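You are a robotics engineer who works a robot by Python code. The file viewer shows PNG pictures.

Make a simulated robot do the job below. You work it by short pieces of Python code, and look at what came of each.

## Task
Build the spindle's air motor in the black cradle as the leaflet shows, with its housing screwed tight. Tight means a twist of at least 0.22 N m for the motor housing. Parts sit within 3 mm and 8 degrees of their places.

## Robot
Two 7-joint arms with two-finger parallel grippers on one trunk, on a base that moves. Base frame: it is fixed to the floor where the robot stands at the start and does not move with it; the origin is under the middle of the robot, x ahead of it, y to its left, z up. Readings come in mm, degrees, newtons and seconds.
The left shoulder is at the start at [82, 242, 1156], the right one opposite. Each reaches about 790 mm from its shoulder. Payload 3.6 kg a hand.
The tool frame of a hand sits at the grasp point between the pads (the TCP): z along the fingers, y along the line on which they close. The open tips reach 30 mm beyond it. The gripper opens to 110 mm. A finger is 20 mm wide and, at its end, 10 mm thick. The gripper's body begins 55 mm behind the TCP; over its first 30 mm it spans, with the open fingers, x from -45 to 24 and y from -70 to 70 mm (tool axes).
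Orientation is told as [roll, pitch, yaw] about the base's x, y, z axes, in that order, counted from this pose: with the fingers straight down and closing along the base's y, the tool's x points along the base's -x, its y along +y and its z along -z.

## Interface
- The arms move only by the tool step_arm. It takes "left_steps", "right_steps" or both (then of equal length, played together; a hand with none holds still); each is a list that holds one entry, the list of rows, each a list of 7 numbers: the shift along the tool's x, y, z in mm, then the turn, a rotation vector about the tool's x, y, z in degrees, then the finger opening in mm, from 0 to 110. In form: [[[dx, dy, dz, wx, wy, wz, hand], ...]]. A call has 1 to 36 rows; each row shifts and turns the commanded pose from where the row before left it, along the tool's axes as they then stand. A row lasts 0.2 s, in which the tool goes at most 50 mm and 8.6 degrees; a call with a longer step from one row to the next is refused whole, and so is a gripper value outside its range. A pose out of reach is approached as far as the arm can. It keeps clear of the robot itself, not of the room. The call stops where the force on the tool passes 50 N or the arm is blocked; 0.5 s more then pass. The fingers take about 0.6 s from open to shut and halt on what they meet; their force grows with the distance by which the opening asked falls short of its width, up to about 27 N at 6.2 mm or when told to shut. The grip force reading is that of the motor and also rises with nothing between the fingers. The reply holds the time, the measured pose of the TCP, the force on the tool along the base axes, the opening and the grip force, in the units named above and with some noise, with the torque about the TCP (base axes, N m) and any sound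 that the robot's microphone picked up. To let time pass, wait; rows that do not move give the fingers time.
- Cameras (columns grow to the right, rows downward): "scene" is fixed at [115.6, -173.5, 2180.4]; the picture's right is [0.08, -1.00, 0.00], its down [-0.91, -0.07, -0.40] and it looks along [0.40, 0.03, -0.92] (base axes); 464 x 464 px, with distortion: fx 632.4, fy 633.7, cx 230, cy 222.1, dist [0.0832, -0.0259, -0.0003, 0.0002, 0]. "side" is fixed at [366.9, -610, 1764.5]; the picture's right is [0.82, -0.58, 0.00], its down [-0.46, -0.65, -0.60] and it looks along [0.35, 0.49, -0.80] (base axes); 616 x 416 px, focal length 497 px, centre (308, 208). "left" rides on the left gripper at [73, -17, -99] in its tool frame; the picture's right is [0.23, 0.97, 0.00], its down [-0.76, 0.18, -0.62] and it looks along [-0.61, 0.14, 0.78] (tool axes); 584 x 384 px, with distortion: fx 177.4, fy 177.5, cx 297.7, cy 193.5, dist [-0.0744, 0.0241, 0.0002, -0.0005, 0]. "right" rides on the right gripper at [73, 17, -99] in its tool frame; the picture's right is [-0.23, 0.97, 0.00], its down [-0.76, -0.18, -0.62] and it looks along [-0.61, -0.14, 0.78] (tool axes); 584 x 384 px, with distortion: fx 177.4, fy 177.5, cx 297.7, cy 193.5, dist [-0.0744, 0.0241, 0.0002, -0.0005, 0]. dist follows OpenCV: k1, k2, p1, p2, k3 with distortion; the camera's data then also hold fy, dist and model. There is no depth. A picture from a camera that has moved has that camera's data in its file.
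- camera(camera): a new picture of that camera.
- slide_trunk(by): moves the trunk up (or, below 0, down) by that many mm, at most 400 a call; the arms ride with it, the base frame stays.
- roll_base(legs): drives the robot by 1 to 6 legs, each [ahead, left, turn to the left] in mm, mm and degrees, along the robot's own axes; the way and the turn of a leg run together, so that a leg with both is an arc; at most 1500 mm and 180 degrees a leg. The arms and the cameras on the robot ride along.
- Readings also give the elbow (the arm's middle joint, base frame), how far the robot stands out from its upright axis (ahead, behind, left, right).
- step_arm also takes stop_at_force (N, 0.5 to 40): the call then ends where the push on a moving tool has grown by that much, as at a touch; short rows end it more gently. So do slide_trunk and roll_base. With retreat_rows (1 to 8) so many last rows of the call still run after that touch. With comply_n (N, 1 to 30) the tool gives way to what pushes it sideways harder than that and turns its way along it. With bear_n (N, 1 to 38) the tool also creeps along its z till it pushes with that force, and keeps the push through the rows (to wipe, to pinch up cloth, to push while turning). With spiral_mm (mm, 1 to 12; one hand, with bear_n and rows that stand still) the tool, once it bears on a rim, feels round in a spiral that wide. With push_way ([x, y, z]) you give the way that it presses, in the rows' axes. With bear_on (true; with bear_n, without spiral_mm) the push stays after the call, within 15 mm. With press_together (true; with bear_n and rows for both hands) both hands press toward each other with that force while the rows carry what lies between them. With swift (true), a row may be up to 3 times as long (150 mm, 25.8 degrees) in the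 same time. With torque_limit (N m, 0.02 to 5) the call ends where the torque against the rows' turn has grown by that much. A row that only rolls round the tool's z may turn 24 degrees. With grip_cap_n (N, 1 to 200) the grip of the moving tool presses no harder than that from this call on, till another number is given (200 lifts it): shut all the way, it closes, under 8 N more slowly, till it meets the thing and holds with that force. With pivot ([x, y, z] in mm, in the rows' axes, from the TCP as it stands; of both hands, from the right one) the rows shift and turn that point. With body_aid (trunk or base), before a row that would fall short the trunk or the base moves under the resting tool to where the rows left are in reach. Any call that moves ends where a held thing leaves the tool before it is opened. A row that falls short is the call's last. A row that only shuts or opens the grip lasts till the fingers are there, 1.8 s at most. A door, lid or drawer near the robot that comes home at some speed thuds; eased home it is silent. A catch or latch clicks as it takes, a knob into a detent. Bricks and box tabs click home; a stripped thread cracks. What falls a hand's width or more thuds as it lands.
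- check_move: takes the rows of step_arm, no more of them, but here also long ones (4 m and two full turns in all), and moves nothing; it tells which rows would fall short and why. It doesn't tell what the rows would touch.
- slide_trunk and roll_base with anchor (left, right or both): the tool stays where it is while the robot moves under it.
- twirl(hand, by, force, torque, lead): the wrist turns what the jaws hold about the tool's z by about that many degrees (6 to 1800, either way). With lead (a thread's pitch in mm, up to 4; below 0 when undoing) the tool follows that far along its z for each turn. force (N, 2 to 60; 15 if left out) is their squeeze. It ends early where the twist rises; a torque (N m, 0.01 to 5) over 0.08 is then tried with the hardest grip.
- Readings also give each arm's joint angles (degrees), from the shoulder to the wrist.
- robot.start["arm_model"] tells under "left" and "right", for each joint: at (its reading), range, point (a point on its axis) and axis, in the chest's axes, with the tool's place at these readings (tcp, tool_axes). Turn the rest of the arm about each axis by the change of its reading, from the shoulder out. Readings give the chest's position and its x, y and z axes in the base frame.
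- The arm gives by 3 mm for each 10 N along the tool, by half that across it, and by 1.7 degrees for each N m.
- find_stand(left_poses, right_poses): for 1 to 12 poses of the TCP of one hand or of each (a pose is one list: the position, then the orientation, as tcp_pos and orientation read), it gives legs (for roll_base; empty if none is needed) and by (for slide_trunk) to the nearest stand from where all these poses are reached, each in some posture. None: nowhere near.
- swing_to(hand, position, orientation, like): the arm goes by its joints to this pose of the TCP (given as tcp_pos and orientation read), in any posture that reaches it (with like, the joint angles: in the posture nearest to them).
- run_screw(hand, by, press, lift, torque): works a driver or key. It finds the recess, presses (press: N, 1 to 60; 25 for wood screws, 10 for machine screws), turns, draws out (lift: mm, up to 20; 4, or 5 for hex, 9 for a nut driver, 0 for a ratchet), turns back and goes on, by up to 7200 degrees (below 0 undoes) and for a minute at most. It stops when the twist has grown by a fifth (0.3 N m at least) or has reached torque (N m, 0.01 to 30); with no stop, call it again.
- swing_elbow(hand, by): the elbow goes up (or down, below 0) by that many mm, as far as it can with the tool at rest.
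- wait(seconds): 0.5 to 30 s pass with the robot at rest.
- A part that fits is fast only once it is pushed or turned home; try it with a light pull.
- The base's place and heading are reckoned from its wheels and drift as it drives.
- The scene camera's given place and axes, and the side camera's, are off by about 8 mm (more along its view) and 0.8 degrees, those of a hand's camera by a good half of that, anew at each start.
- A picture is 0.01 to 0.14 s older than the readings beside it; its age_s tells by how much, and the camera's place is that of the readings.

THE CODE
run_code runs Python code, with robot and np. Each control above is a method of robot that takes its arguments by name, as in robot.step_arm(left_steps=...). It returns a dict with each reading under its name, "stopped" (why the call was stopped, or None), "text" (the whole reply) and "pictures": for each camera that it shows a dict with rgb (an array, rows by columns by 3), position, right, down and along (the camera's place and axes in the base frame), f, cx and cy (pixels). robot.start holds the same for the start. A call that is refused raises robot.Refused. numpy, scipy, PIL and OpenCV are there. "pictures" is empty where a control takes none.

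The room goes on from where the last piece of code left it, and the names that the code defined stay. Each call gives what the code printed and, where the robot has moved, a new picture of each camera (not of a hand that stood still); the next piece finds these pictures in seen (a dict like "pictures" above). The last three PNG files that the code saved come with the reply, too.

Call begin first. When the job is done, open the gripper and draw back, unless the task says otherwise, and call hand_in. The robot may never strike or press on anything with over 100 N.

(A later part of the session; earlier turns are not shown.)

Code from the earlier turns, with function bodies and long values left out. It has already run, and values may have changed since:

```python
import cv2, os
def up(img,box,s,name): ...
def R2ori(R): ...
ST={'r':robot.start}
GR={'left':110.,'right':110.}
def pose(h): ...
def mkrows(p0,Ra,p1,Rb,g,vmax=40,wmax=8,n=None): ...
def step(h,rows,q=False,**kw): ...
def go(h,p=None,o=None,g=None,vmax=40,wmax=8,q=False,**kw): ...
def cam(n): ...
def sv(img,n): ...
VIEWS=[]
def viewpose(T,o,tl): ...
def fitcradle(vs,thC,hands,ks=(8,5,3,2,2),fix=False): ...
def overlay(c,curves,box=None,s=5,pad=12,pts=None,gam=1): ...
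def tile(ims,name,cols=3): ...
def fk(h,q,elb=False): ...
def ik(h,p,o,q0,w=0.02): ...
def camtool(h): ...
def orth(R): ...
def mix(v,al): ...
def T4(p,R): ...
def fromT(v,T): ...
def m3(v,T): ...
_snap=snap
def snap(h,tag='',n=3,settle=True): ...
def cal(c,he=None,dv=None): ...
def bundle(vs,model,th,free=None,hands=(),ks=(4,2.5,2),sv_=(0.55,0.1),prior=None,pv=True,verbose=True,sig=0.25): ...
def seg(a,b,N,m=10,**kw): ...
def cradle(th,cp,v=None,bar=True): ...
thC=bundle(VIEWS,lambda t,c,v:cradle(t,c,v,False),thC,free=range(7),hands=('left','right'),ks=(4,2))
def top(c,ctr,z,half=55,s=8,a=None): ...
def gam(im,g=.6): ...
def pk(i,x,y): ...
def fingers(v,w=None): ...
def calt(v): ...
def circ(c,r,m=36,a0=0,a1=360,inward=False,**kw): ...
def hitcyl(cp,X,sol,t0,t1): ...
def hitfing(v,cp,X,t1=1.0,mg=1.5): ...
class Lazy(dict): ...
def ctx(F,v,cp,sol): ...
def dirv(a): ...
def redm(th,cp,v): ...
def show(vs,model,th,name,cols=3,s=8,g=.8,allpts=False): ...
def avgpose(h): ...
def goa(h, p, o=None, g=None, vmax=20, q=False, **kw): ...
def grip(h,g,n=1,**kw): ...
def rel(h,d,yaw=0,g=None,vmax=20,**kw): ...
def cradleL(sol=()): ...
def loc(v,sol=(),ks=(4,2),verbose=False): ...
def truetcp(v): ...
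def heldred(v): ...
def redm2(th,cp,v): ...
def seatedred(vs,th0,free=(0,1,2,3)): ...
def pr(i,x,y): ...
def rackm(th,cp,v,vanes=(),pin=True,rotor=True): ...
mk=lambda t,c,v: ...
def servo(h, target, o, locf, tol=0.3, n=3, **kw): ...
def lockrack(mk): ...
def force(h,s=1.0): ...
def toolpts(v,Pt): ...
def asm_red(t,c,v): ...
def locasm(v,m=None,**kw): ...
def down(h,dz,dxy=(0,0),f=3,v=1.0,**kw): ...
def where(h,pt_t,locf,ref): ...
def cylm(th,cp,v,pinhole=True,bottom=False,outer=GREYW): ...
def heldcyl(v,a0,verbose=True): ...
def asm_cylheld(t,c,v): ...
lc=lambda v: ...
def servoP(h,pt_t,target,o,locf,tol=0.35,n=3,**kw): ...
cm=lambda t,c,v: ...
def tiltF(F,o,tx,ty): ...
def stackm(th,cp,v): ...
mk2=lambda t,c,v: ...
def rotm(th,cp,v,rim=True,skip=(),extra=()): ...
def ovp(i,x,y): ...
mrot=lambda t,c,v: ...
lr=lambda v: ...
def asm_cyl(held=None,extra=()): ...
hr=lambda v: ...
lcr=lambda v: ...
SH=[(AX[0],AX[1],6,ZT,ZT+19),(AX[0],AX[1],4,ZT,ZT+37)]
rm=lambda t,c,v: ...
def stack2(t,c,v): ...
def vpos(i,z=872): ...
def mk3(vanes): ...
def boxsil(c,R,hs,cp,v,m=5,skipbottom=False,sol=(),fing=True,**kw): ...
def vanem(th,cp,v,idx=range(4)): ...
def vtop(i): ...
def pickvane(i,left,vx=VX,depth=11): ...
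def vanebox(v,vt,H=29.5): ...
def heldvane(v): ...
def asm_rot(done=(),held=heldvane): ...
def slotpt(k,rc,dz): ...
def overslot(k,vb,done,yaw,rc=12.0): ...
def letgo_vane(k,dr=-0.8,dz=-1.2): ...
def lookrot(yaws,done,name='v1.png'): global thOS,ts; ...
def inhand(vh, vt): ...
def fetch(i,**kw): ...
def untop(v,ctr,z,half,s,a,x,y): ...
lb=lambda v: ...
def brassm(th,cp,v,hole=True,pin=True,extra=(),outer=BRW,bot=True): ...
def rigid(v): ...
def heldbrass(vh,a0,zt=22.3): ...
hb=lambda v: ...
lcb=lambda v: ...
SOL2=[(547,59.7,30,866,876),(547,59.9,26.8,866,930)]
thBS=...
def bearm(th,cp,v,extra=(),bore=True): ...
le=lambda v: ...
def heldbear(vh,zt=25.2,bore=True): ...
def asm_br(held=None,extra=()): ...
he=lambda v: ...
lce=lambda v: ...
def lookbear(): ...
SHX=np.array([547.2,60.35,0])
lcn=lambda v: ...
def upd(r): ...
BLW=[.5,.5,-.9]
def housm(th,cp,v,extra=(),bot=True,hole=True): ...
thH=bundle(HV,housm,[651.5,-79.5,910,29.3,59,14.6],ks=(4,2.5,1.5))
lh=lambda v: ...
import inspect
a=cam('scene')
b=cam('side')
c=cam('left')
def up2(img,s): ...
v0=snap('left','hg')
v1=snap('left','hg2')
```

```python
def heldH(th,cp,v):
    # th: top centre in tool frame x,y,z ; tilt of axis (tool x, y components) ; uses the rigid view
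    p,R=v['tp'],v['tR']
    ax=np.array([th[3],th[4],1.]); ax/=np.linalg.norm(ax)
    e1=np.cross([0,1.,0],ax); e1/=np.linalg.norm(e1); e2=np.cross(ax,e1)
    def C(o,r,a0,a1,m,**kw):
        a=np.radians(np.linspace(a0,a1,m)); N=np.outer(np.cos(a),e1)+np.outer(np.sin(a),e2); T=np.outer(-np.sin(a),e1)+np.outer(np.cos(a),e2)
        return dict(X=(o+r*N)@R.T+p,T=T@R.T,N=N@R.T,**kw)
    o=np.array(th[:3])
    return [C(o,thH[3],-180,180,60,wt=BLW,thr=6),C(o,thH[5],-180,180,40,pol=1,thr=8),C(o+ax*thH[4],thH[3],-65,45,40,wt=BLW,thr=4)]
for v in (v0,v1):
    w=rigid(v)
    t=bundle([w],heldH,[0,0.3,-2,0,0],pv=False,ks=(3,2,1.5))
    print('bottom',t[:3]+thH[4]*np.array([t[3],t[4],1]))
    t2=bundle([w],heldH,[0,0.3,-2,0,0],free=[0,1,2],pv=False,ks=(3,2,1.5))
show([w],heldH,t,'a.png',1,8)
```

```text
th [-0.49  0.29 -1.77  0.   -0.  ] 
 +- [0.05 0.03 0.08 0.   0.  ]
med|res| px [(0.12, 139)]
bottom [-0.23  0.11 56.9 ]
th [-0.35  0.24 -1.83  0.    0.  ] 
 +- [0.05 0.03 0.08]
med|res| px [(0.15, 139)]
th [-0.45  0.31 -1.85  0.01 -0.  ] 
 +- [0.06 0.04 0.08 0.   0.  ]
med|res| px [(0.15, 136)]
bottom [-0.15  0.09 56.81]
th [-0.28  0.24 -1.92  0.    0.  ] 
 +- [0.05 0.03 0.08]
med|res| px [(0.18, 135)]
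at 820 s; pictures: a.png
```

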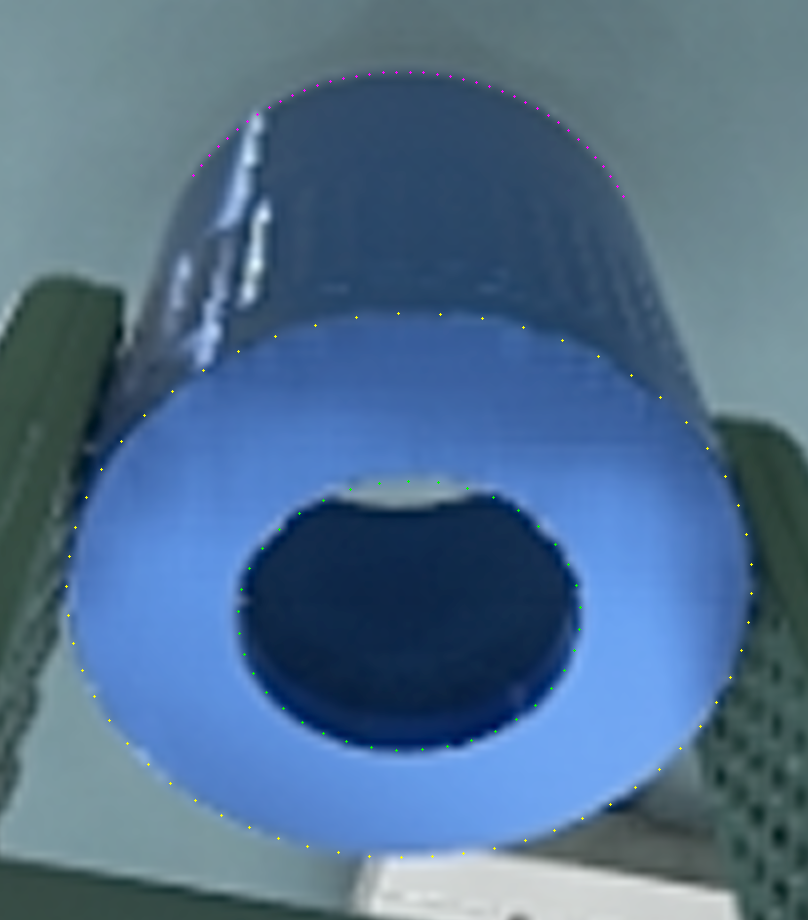

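```python
HB=np.array([-0.15,0.1,56.8]); HTt=np.array([-0.4,0.3,-1.85])
go('left',[652,-78.5,1035],[0,0,13],vmax=25)
go('left',[547,60,1035],[0,0,13],vmax=25)
def heldHs(v):
    p,R=v['tp'],v['tR']; b=p+R@HB
    return [(b[0],b[1],31,b[2]-1,b[2]+60)]
locH=lambda v: locasm(v,asm_br(heldHs))
AX=np.array([547.1,59.95])
print(thBS,SHX)
v,e=servoP('left',HB,[AX[0],AX[1],962],[0,0,13],locH,n=3)
show([v],asm_br(heldHs),[0.],'a.png',1,8)
```

```text
left t 821.0 pos [652.4, -79.7, 1034.2] ori [0.0, 0.0, 12.9] F [-1.0, 0.8, -1.1] M [0.01, -0.01, 0.05] w 59.3 gf 27.1  
left t 823.0 pos [546.2, 59.6, 1034.3] ori [0.0, 0.0, 12.9] F [0.4, 0.4, -1.3] M [-0.04, 0.02, 0.03] w 59.3 gf 26.7  
[547.38  60.23 929.63 105.    25.69  10.75  13.84   4.64   5.48  21.38   2.48] [547.2   60.35   0.  ]
  err [ -0.91  -0.91 -16.24] [-0.08 -0.11  0.18]
  err [ 0.56  0.08 -0.24] [ 0.02 -0.05  0.12]
  err [-0.29 -0.06 -0.56] [ 0.03 -0.05  0.12]
at 826 s; pictures: scene, left, side, a.png
```

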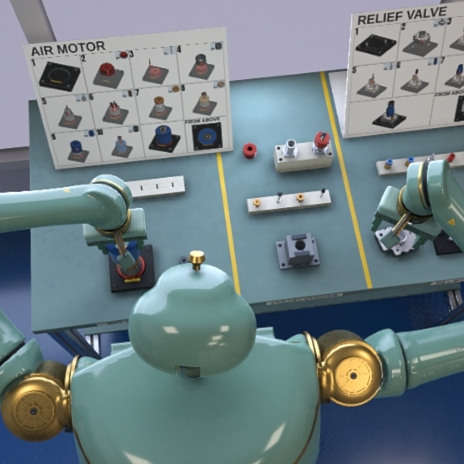

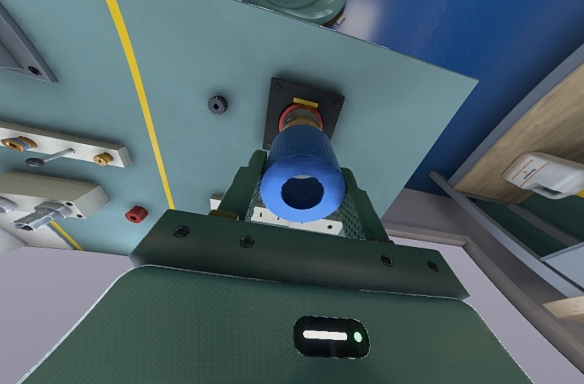

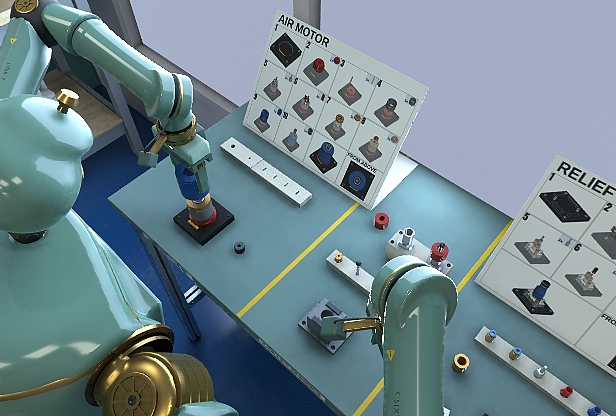

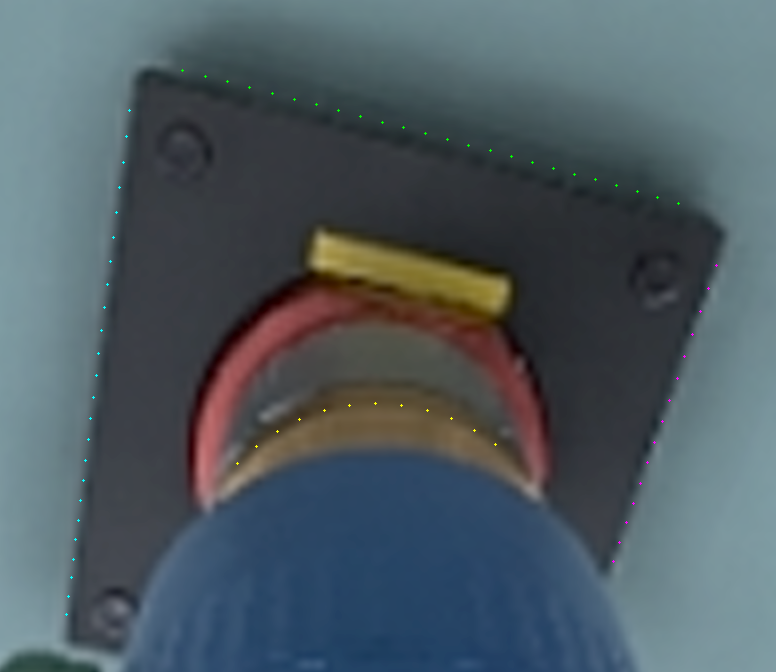

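```python
locC=lambda v: loc(v,SOL2+SH+heldHs(v))
r=down('left',28,f=3,v=4)
v,e=servoP('left',HB,[547.25,60.1,934],[0,0,13],locH,tol=0.3,n=4,stop_at_force=3)
show([v],asm_br(heldHs),[0.],'a.png',1,8)
F0=force('left');print(F0)
```

```text
left t 827.4 pos [546.5, 60.3, 990.6] ori [0.1, 0.0, 12.9] F [-0.4, 0.1, -1.4] M [0.01, 0.0, 0.0] w 59.3 gf 26.5  
  err [ 0.01  0.79 -0.63] [ 0.04 -0.07  0.12]
  err [-0.56 -0.24 -0.6 ] [-0.01 -0.06  0.1 ]
  err [ 0.05 -0.17  0.15] [ 0.04 -0.08  0.07]
[-0.22  0.18 -1.23]
at 831 s; pictures: scene, left, side, a.png
```

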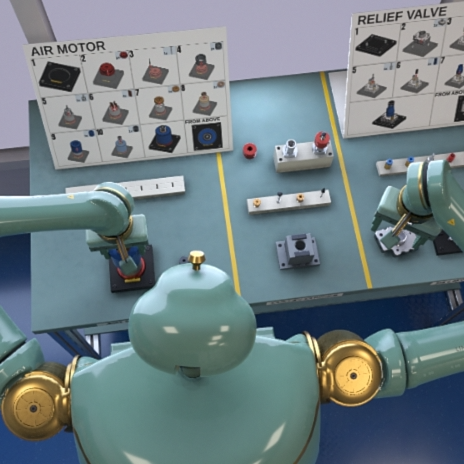

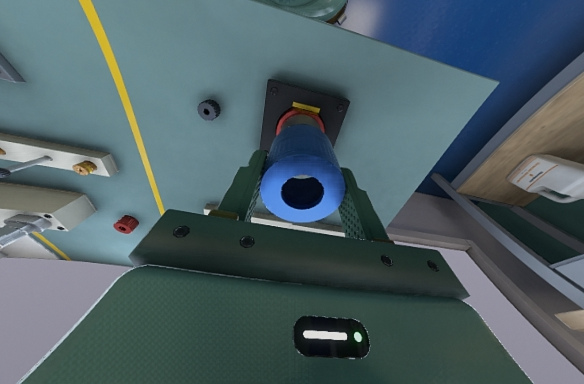

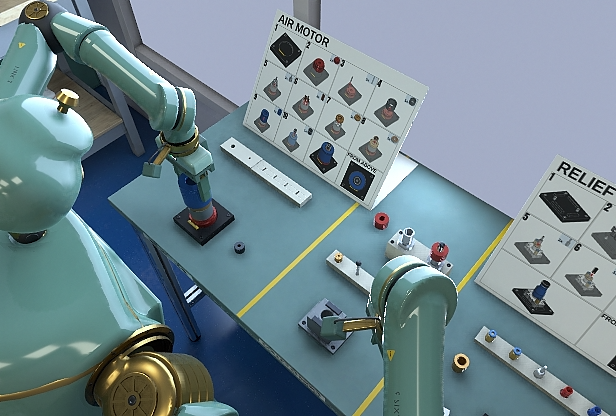

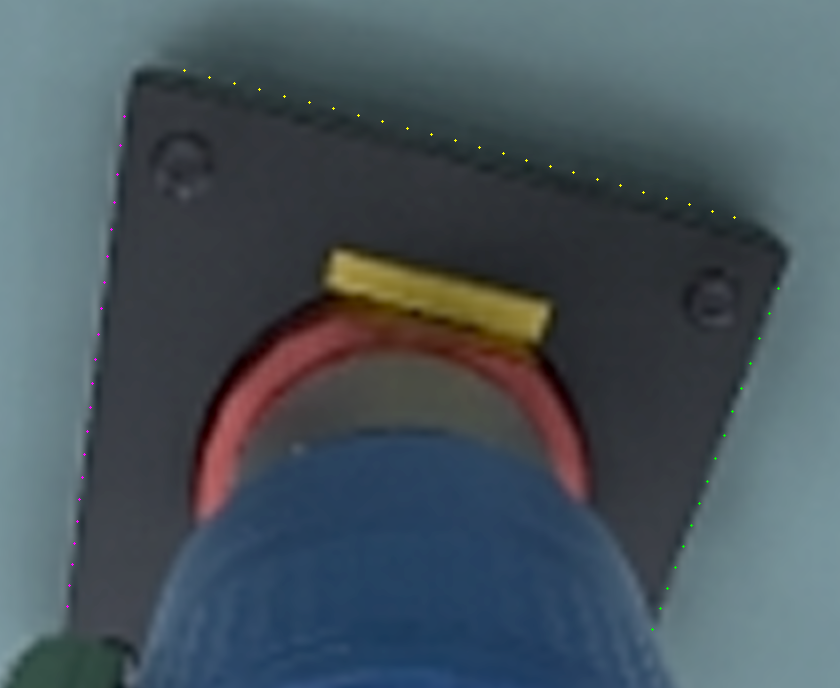

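```python
ref=np.array([AX[0],AX[1],0])
r=down('left',20,f=3,v=1.0); print(r['stopped'])
v=where('left',HB,locC,ref)
```

```text
left t 835.1 pos [546.1, 59.6, 970.6] ori [0.0, 0.0, 12.9] F [-0.4, -0.3, -1.0] M [0.01, 0.01, -0.01] w 59.3 gf 26.3  
None
  point-ref [  0.04  -0.03 913.65] ori [ 0.04  0.06 12.91] F [-0.14, 0.12, -1.11] M [-0.03, 0.05, 0.0]
at 836 s; pictures: scene, left, side
```

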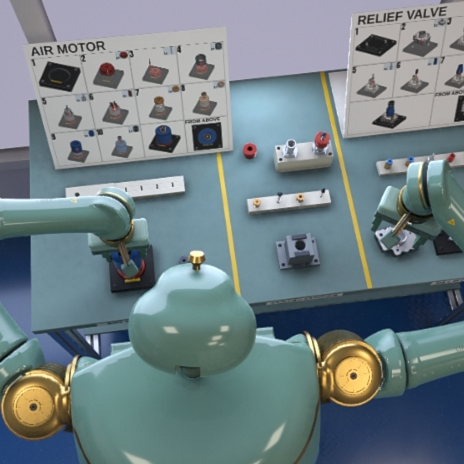

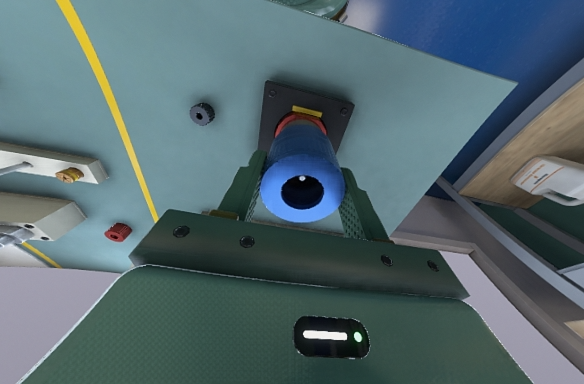

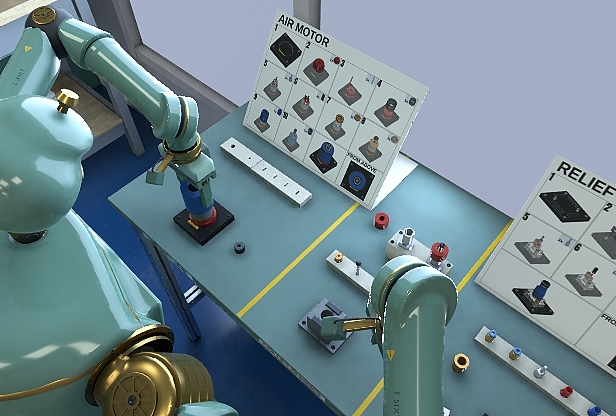

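```python
r=down('left',22,f=3,v=1.5); print(r['stopped'])
v=where('left',HB,locC,ref)
if not r['stopped']:
    r=down('left',16,f=3,v=0.7); print(r['stopped'])
    v=where('left',HB,locC,ref)
sv(up2(v['rgb'][60:260,200:400],5),'a.png')
```

```text
left t 839.2 pos [546.3, 60.8, 946.2] ori [0.0, 0.1, 13.4] F [-0.6, -0.7, -1.8] M [0.0, 0.01, 0.01] w 59.3 gf 27.6  
None
  point-ref [ -0.32   0.11 890.26] ori [-0.11  0.09 13.43] F [0.11, -0.05, -1.31] M [-0.02, 0.0, 0.01]
left t 842.6 pos [546.9, 60.2, 941.3] ori [-0.3, 0.0, 13.4] F [0.0, 0.0, -1.3] M [-0.03, 0.06, 0.0] w 59.3 gf 27.0 STOP stopped in row 12 (left hand): the force on the tool changed by as much as was asked; the commanded pose now lies on the row's line, as far along as the tool got
stopped in row 12 (left hand): the force on the tool changed by as much as was asked; the commanded pose now lies on the row's line, as far along as the tool got
  point-ref [ -0.09   0.12 884.9 ] ori [-0.46 -0.06 13.47] F [0.66, -0.75, -1.68] M [-0.09, -0.02, 0.0]
at 843 s; pictures: scene, left, side, a.png
```

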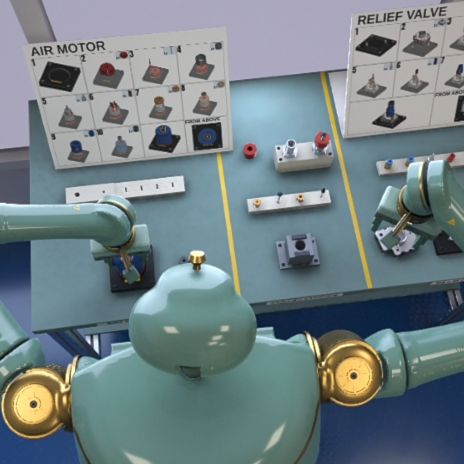

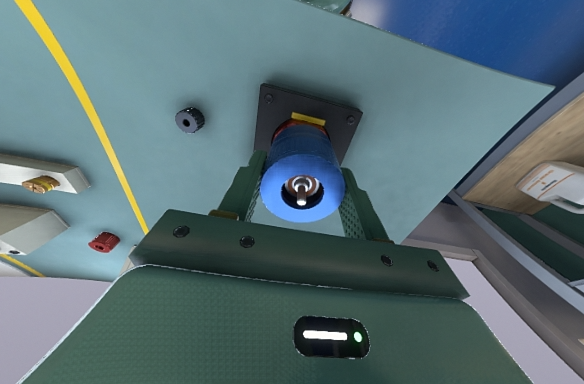

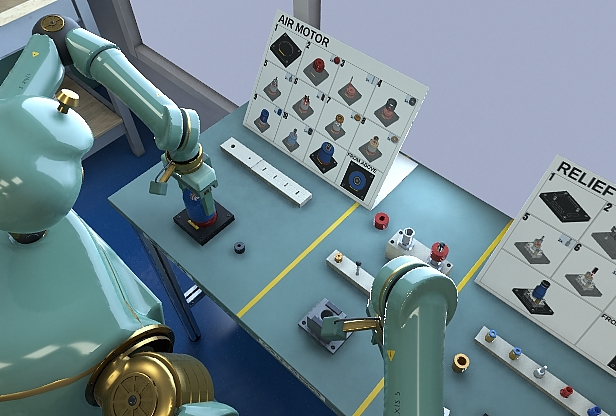

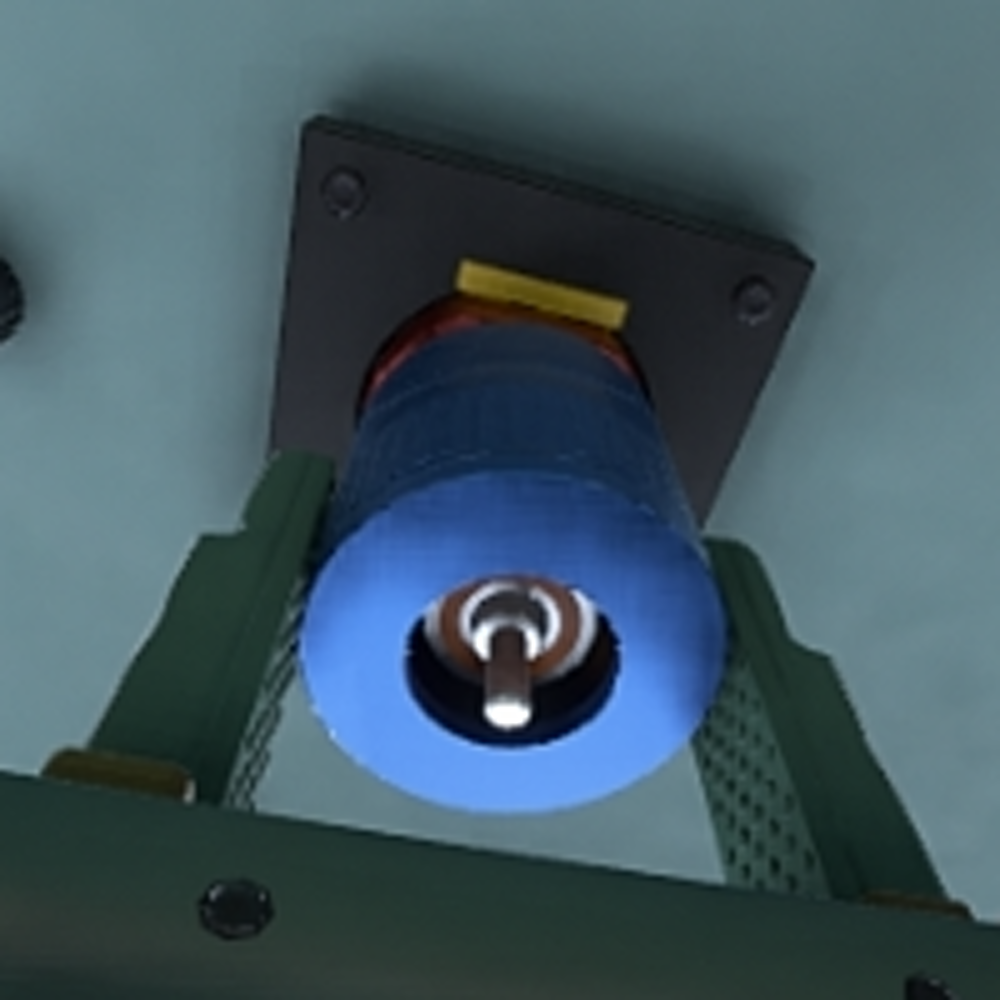

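```python
r=step('left',[[0,0,0,0,0,0,0]]*6,bear_n=5); print(r['text'][:300])
v=where('left',HB,locC,ref)
r=step('left',[[0,0,0,0,0,-4,0]]*10,bear_n=4,torque_limit=0.25); print(r['stopped'])
v=where('left',HB,locC,ref)
print(ST['r']['left_joint angles'])
```

```text
left t 844.6 pos [546.8, 59.8, 935.4] ori [-0.1, 0.0, 13.4] F [0.1, -3.1, 4.6] M [0.1, -0.04, 0.02] w 59.3 gf 26.7   left_mean force=[0.51, -1.75, 1.11] right_mean force=[0.06, -0.16, -0.12]
time_s: 844.6
left_tcp_pos: [546.8, 59.8, 935.4]
left_orientation: [-0.1, 0.0, 13.4]
left_wrist_force: [0.1, -3.1, 4.6]
left_mean force: [0.51, -1.75, 1.11]
left_moment: [0.1, -0.04, 0.02]
left_gripper_width: 59.3
left_grip_force: 26.7
left_joint angles: [113.8, 36.2, -109.9, 126.1, 117.6, -88.0, 11
  point-ref [ -0.21  -0.15 879.56] ori [-0.15 -0.1  13.41] F [1.16, -3.01, 3.76] M [0.12, 0.01, -0.02]
left t 846.2 pos [546.8, 58.5, 936.3] ori [0.0, -0.2, 19.3] F [0.1, -2.2, -0.9] M [-0.04, -0.03, 0.01] w 59.0 gf 26.8 STOP stopped in row 4 (left hand): the torque grew by the amount asked; the commanded pose is now the measured one
stopped in row 4 (left hand): the torque grew by the amount asked; the commanded pose is now the measured one
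  point-ref [ -0.69  -0.79 879.54] ori [-0.09 -0.22 19.18] F [-0.57, -3.07, -0.97] M [0.03, -0.03, -0.03]
[114.7, 35.7, -110.9, 126.2, 117.5, -87.0, 121.4]
at 847 s; pictures: scene, left, side
```

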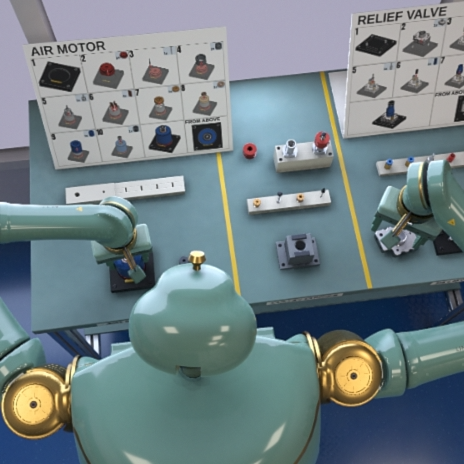

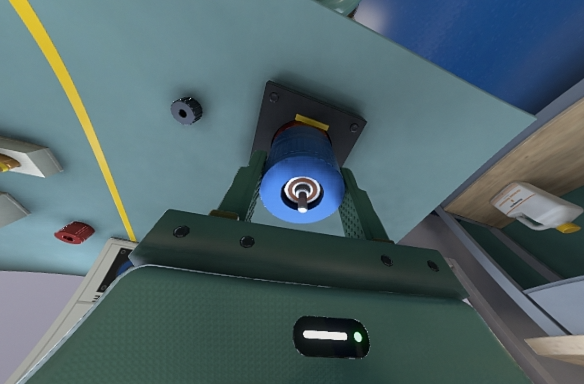

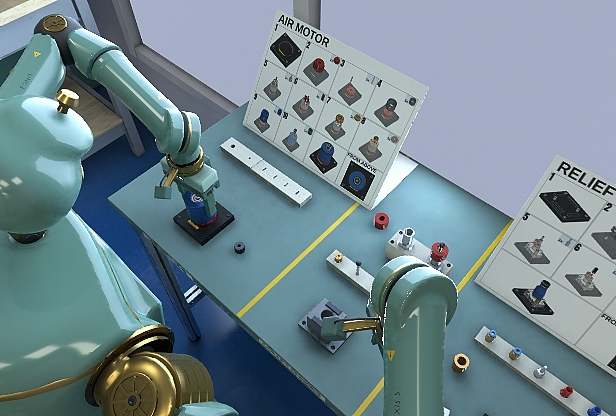

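```python
w=rigid(v)
t=bundle([w],heldH,[0,0.3,-2,0,0],pv=False,ks=(3,2,1.5)); print(t[3:]*57.3,'bottom',t[:3]+thH[4]*np.array([t[3],t[4],1]))
sv(up2(v['rgb'][60:260,200:400],5),'a.png')
s=cam('side'); sv(up2(s['rgb'][150:260,150:260],9),'b.png')
print(force('left',2)); print(ST['r']['text'])
print([ (x['tag'],x['hand'],x['tp'].round(),R2ori(x['tR']).round()) for x in VIEWS if x['hand']=='right'][-25:])
```

```text
th [-1.6   0.31 -1.84  0.   -0.  ] 
 +- [0.07 0.04 0.08 0.   0.  ]
med|res| px [(0.16, 123)]
[ 0.23 -0.06] bottom [-1.36  0.25 56.83]
[-0.49 -2.51 -1.03]
time_s: 848.8
left_tcp_pos: [546.8, 58.6, 936.3]
left_orientation: [-0.1, -0.2, 19.1]
left_wrist_force: [-0.4, -2.4, 0.2]
left_mean force: [-0.49, -2.51, -1.03]
left_moment: [0.0, 0.01, -0.05]
left_gripper_width: 58.9
left_grip_force: 26.5
left_joint angles: [114.6, 35.7, -110.9, 126.2, 117.6, -87.0, 121.3]
left_elbow: [454.7, 322.2, 1207.5]
right_tcp_pos: [600.0, -470.4, 1081.3]
right_orientation: [0.0, 0.2, -20.3]
right_wrist_force: [0.7, -1.0, -0.1]
right_mean force: [-0.09, -0.04, -0.1]
right_moment: [-0.03, 0.03, 0.01]
right_gripper_width: 72.4
right_grip_force: 0.0
right_joint angles: [125.0, 89.5, -89.3, 126.4, -129.6, 142.4, -164.5]
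right_elbow: [410.7, -662.8, 1165.5]
trunk travel left (down, up): [-268.0, 495.0]
robot x, y, heading: [194.2, -140.8, 11.1]
stands out: [443.0, 322.0, 471.0, 619.0]
chest position: [253.5, -128.9, 1154.6]
chest axes: [[0.9651, 0.1919, -0.1783], [-0.195, 0.9808, 0.0004], [0.1749, 0.0344, 0.984]]
[('cyl', 'right', array([ 616., -417.,  967.]), array([   0.,    0., -110.])), ('cyl', 'right', array([ 606., -404.,  968.]), array([  -0.,   -0., -170.])), ('cyl', 'right', array([ 610., -391.,  968.]), array([ -0.,   0., 130.])), ('cyl', 'right', array([ 628., -390.,  965.]), array([-0.,  0., 70.])), ('cyl', 'right', array([ 623., -404.,  946.]), array([ 0., -0.,  0.])), ('cyl', 'right', array([ 621., -403.,  894.]), array([ 0., -0.,  0.])), ('cylg', 'right', array([ 622., -403.,  894.]), array([-0., -0.,  0.])), ('cylh', 'right', array([ 548.,   60., 1009.]), array([ -0.,   0., -89.])), ('s', 'right', array([ 548.,   60., 1009.]), array([ -0.,   0., -89.])), ('s', 'right', array([547.,  63., 974.]), array([ -0.,  -0., -89.])), ('s', 'right', array([549.,  62., 974.]), array([ -0.,  -0., -89.])), ('s', 'right', array([548.,  62., 974.]), array([  0.,  -0., -90.])), ('w', 'right', array([548.,  61., 960.]), array([  0.,  -0., -90.])), ('s', 'right', array([548.,  61., 960.]), array([  0.,  -0., -90.])), ('s', 'right', array([546.,  61., 956.]), array([  0.,  -0., -90.])), ('s', 'right', array([545.,  61., 937.]), array([  0.,   0., -90.])), ('s', 'right', array([547.,  62., 935.]), array([  0.,   0., -89.])), ('w', 'right', array([546.,  60., 931.]), array([  0.,   0., -89.])), ('w', 'right', array([546.,  60., 931.]), array([  0.,  -0., -89.])), ('w', 'right', array([546.,  60., 931.]), array([ -0.,  -0., -91.])), ('w', 'right', array([546.,  60., 931.]), array([  0.,  -0., -92.])),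 ('w', 'right', array([546.,  60., 931.]), array([  0.,  -0., -89.])), ('w', 'right', array([546.,  61., 931.]), array([ -0.,  -0., -88.])), ('w', 'right', array([546.,  61., 930.]), array([  0.,  -0., -86.])), ('w', 'right', array([545.,  60., 930.]), array([  0.,  -0., -89.]))]
at 849 s; pictures: scene, side, a.png, b.png
```

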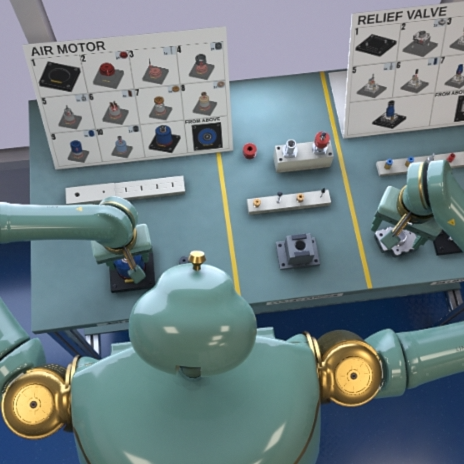

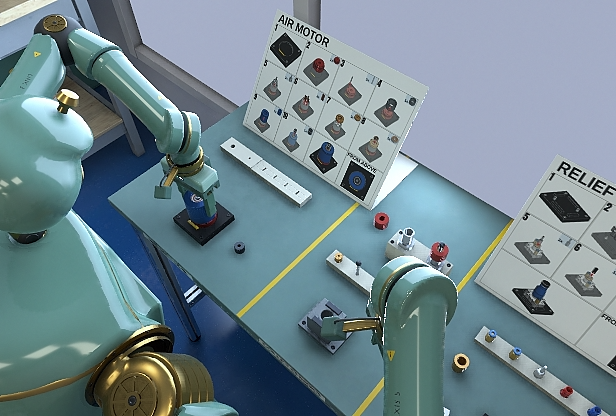

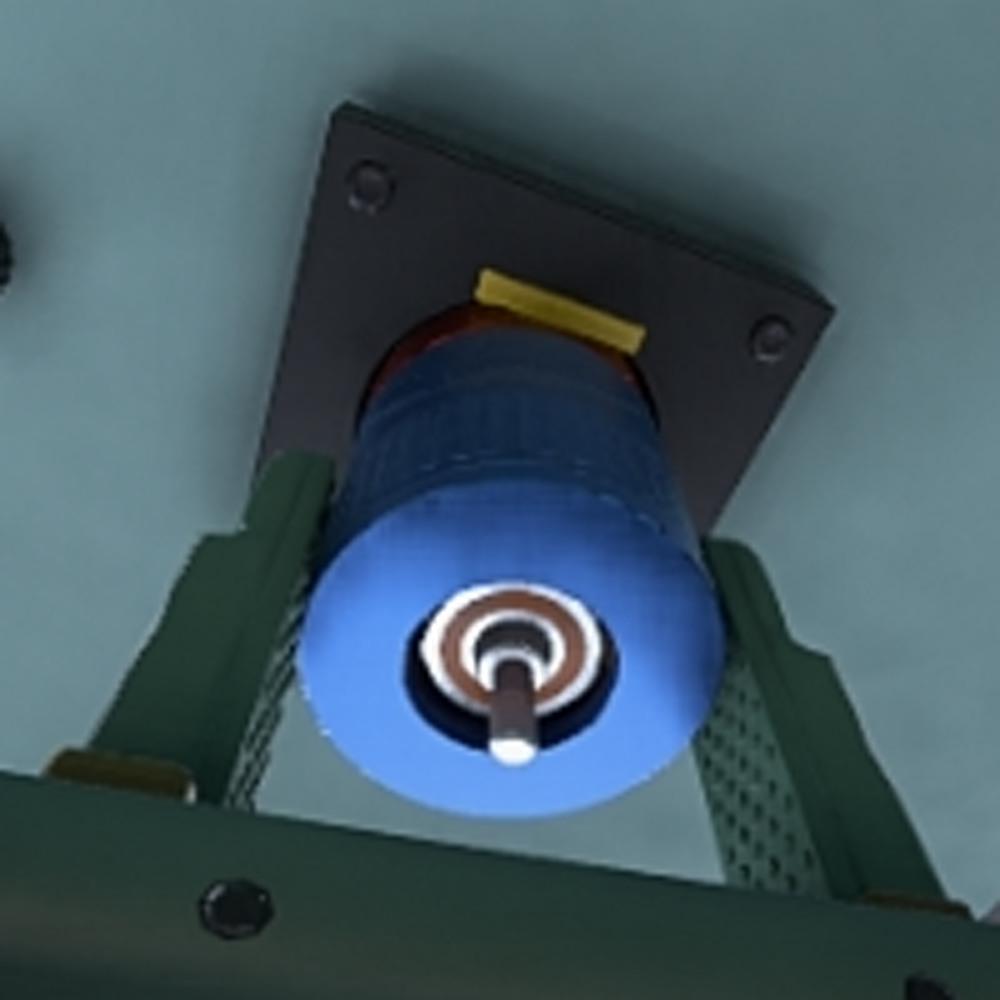

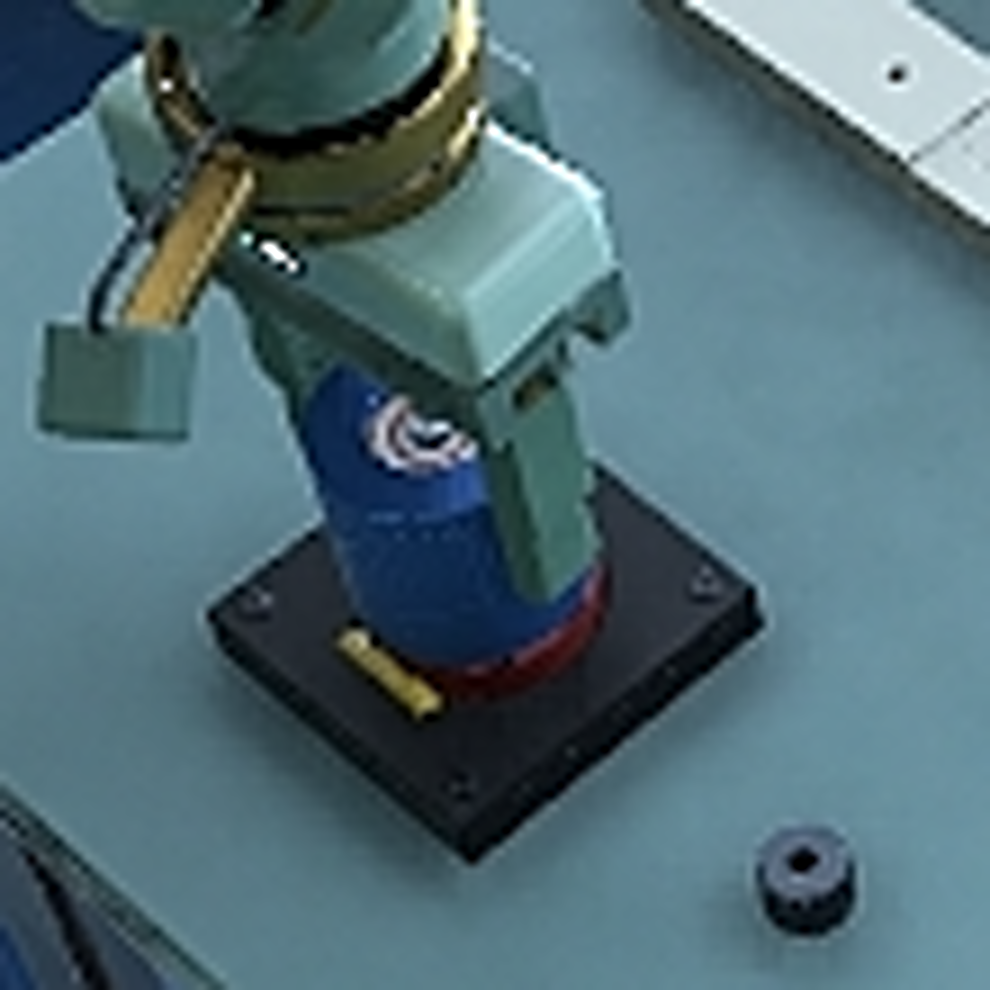

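```python
grip('left',62,2);grip('left',72,2)
print(force('left'))
SOLH=[(547.3,59.7,30.5,866,940)]+SH
locC2=lambda v: loc(v,SOLH)
def hm(th,c,v): return housm(th,c,v,extra=SH,bot=False)+cradleL(SOLH)(thC,c,v)
vs=[snap('left','h')]
p,R=pose('left')
go('left',[p[0],p[1],p[2]+45],None,vmax=15)
vs.append(snap('left','h'))
thH2=bundle(vs,hm,[547.4,59.7,938.2,29.74,58.67,14.94],free=[0,1,2],ks=(3,2,1.5))
show(vs,hm,thH2,'a.png',2,5)
```

```text
left t 849.4 pos [546.4, 60.0, 936.4] ori [-0.1, -0.1, 19.2] F [0.2, 0.1, 0.6] M [-0.02, -0.01, 0.01] w 62.1 gf 0.2   left_mean force=[-0.12, -1.3, -0.32] right_mean force=[-0.09, -0.25, -0.21]
left t 850.2 pos [546.3, 59.6, 936.7] ori [0.0, -0.1, 19.1] F [-0.7, -0.1, -1.0] M [-0.01, 0.04, -0.01] w 72.1 gf 0.0   left_mean force=[-0.29, -0.01, 0.03] right_mean force=[0.01, -0.03, 0.13]
[-0.19  0.12 -0.03]
left t 852.8 pos [545.0, 59.6, 981.4] ori [-0.1, -0.1, 19.1] F [-0.4, 0.4, -0.4] M [0.01, -0.05, -0.02] w 72.1 gf 0.0  
th [547.17  59.59 938.11  29.74  58.67  14.94] 
 +- [0.2  0.12 0.19]
med|res| px [(0.11, 83), (0.08, 103)]
at 853 s; pictures: scene, left, side, a.png
```

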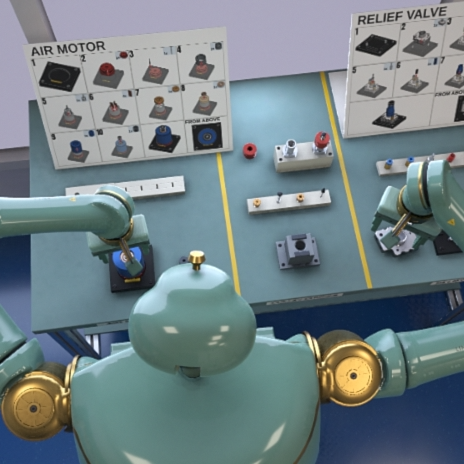

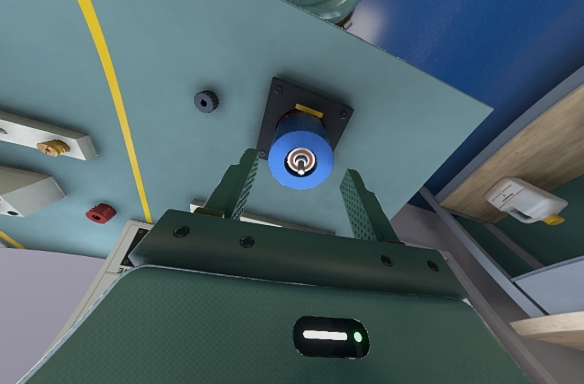

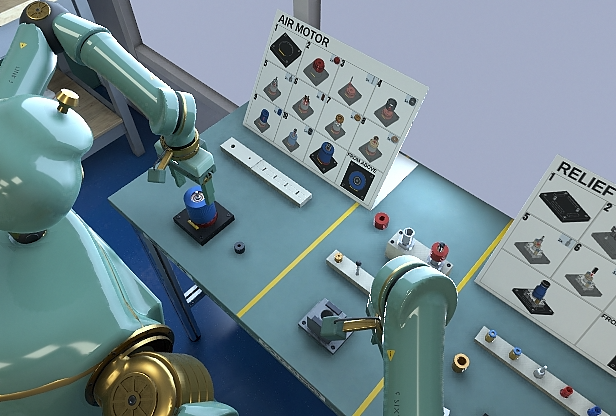

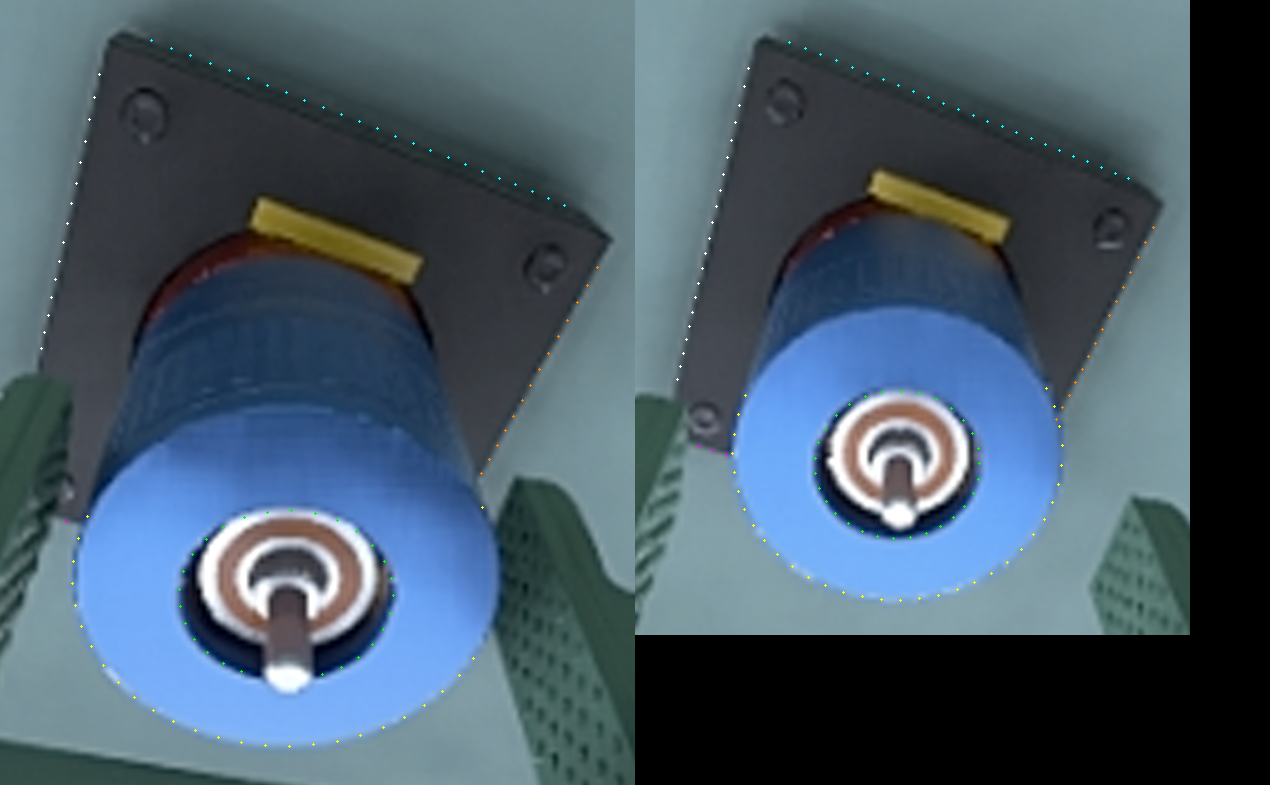

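```python
HX=np.array([547.17,59.62])
go('left',[546.3,59.6,981],[0,0,45],vmax=15)
go('left',[546.3,59.6,936],[0,0,45],vmax=15,stop_at_force=4)
PT=np.array([-0.1,0.3,0])
v,e=servoP('left',PT,[HX[0],HX[1],935],[0,0,45],locC2,tol=0.25,n=5)
grip('left',63); grip('left',0,2); print(force('left'))
v=where('left',PT,locC2,np.r_[HX,0]); print(ST['r']['left_joint angles'])
t=bundle([rigid(v)],heldH,[0,0.3,-3,0,0],pv=False,ks=(3,2,1.5)); print(t[3:]*57.3)
```

```text
left t 854.4 pos [547.7, 59.1, 980.1] ori [0.1, 0.0, 45.5] F [0.4, 1.1, -0.4] M [0.02, 0.0, -0.01] w 72.1 gf 0.0  
left t 856.5 pos [546.3, 60.0, 936.6] ori [0.0, -0.4, 44.8] F [0.1, -0.8, 0.3] M [-0.03, -0.02, -0.02] w 72.1 gf 0.2  
  err [ 0.61 -1.04 -2.67] [-0.16  0.4   0.13]
  err [-0.23  0.88 -0.06] [-0.06 -0.14  0.11]
  err [-0.03 -0.15  0.69] [ 0.   -0.11  0.09]
left t 859.6 pos [546.0, 59.4, 933.8] ori [0.1, 0.1, 44.9] F [0.0, 1.0, -0.4] M [-0.03, 0.0, 0.0] w 63.1 gf 0.0   left_mean force=[0.44, 0.21, -0.31] right_mean force=[-0.25, -0.21, 0.18]
left t 860.4 pos [545.9, 59.5, 933.8] ori [0.1, 0.1, 44.9] F [-1.0, -0.5, -0.2] M [0.0, -0.06, 0.03] w 58.9 gf 27.2   left_mean force=[-0.1, 0.34, 0.45] right_mean force=[0.17, -0.17, 0.13]
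[-1.37  0.07  0.24]
  point-ref [ -0.1    0.05 934.3 ] ori [ 0.14  0.05 44.85] F [-1.82, 0.28, 0.41] M [-0.03, -0.01, -0.01]
[119.1, 33.7, -116.2, 125.5, 117.7, -81.3, 144.0]
th [ 0.06  0.2  -3.87 -0.    0.  ] 
 +- [0.07 0.04 0.08 0.   0.  ]
med|res| px [(0.16, 127)]
[-0.11  0.1 ]
at 862 s; pictures: scene, left, side
```

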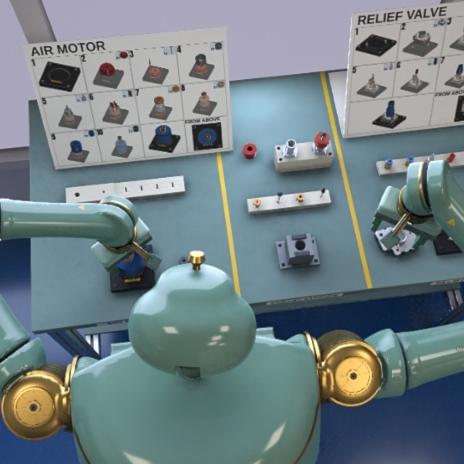

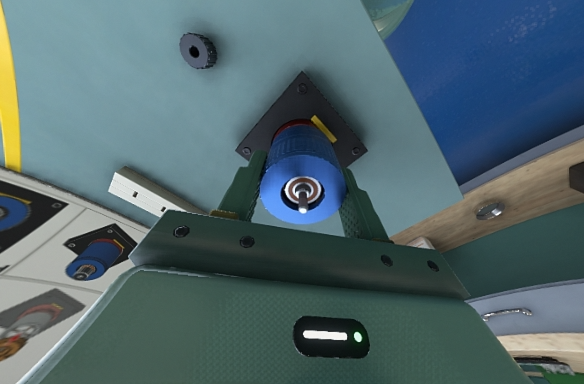

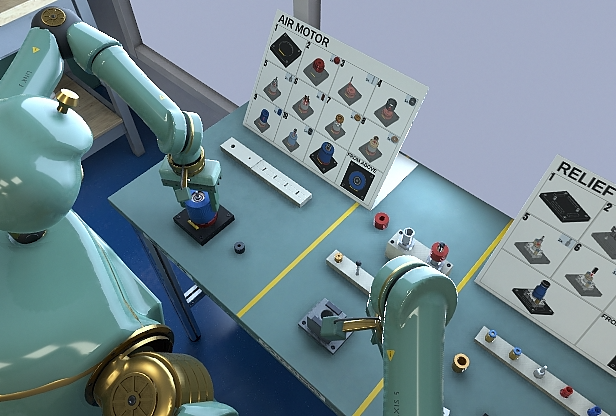

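```python
def hstate(tag=''):
    v=snap('left','hs'); locC2(v); p,R=truetcp(v)
    t=bundle([rigid(v)],heldH,HS['t'],pv=False,ks=(3,2,1.5),verbose=False); HS['t']=t
    c=p+R@t[:3]; ax=R@np.array([t[3],t[4],1])
    print(tag,'yaw %.1f'%R2ori(R)[2],'top centre',c-np.r_[HX,0],'tilt',ax[:2]*57.3,'in hand',t[:3],'F',ST['r']['left_mean force'],'M',ST['r']['left_moment'],'j7',ST['r']['left_joint angles'][6])
    return v
HS={'t':t}
r=step('left',[[0,0,0,0,0,3,0]]*15,bear_n=3,torque_limit=0.16); print(r['stopped'])
v=hstate()
```

```text
left t 865.3 pos [545.9, 59.5, 933.7] ori [0.1, 0.0, 0.1] F [-1.7, -0.3, 1.6] M [0.05, -0.04, 0.03] w 58.9 gf 26.9  
None
 yaw 0.1 top centre [  0.06   0.06 938.02] tilt [-0.15 -0.26] in hand [ 0.06  0.33 -4.  ] F [-1.32, -0.41, 1.3] M [0.03, 0.01, 0.01] j7 102.2
at 866 s; pictures: scene, left, side
```

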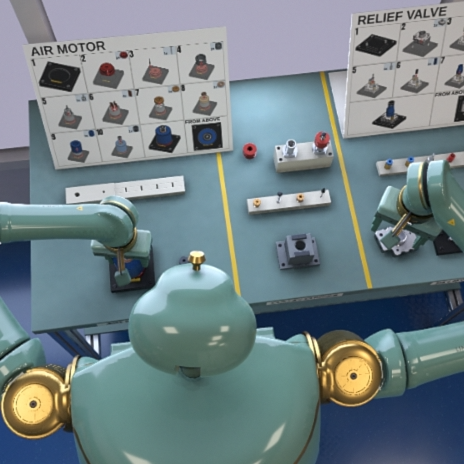

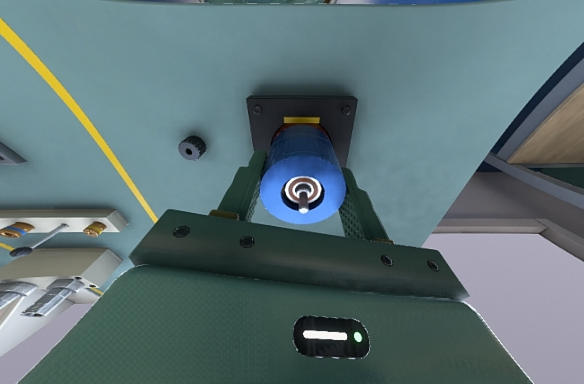

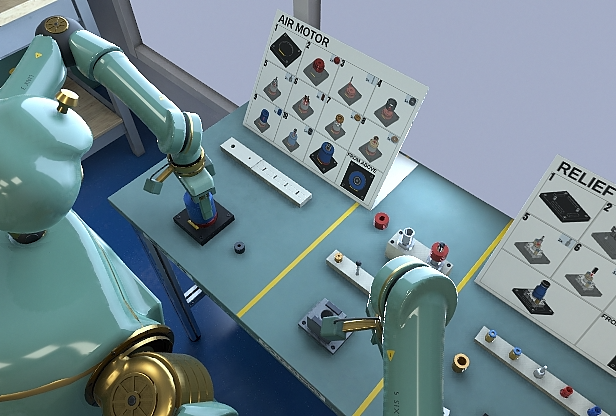

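```python
for i in range(2):
    r=step('left',[[0,0,0,0,0,4,0]]*28,bear_n=3,torque_limit=0.16); print(r['stopped'])
    v=hstate()
    if r['stopped']: break
```

```text
left t 871.9 pos [545.8, 59.4, 933.4] ori [0.2, -0.1, -112.2] F [-1.6, 0.3, 4.2] M [0.01, 0.02, 0.03] w 58.9 gf 27.2  
None
 yaw -112.4 top centre [  0.24   0.08 937.65] tilt [-0.46 -0.53] in hand [ 0.54  0.31 -3.92] F [-1.13, -0.07, 4.07] M [0.03, 0.03, 0.07] j7 -4.0
left t 878.4 pos [546.5, 59.2, 933.5] ori [0.1, 0.0, 135.7] F [-1.7, -0.1, 3.7] M [0.0, 0.03, 0.02] w 58.9 gf 27.0  
None
 yaw 135.7 top centre [  0.36  -0.37 937.75] tilt [-0.53  0.3 ] in hand [ 0.53  0.13 -3.82] F [-2.21, 0.72, 3.96] M [-0.03, 0.06, 0.03] j7 -108.8
at 879 s; pictures: scene, left, side
```

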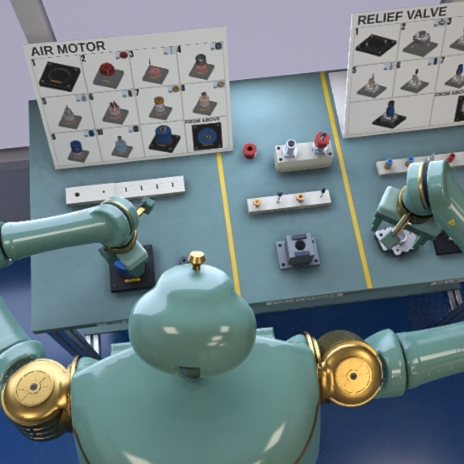

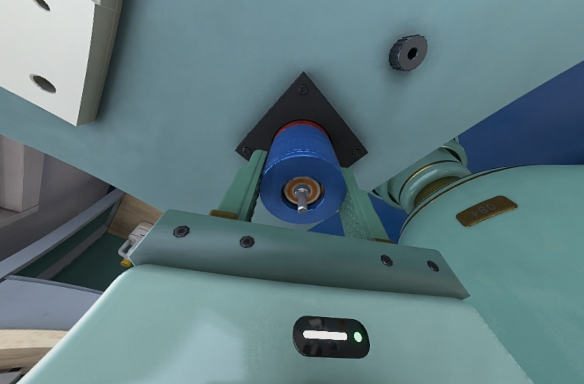

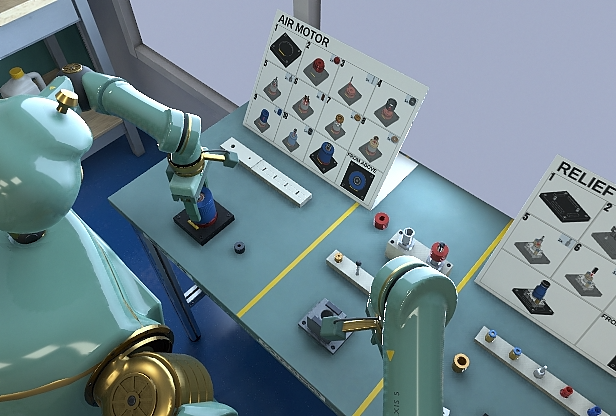

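```python
def unwind(to=45,cur=None):
    grip('left',62,1,q=True);grip('left',72,2,q=True)
    y=R2ori(pose('left')[1])[2]
    d=(to-y)%360
    if d>330: d-=360
    n=max(1,int(np.ceil(abs(d)/12)))
    r=step('left',[[0,0,0,0,0,-d/n,72]]*n,torque_limit=0.5)
    return r
def meas():
    v=snap('left','h'); locC2(v)
    t=bundle([v],hm,thH2,free=[0,1,2],ks=(3,2,1.5),verbose=False); print('housing top',t[:3]); return v,t
unwind(45)
v,t=meas()
print(ST['r']['left_joint angles'],ST['r']['left_elbow'])
```

```text
left t 885.7 pos [546.1, 59.8, 932.9] ori [-0.1, 0.1, 45.4] F [0.7, -0.3, -0.9] M [0.04, 0.05, 0.01] w 71.6 gf 0.1  
housing top [546.7  59.1 937.9]
[121.3, 32.7, -119.3, 125.7, 116.8, -77.6, 143.3] [455.1, 308.5, 1239.1]
at 886 s; pictures: scene, left, side
```

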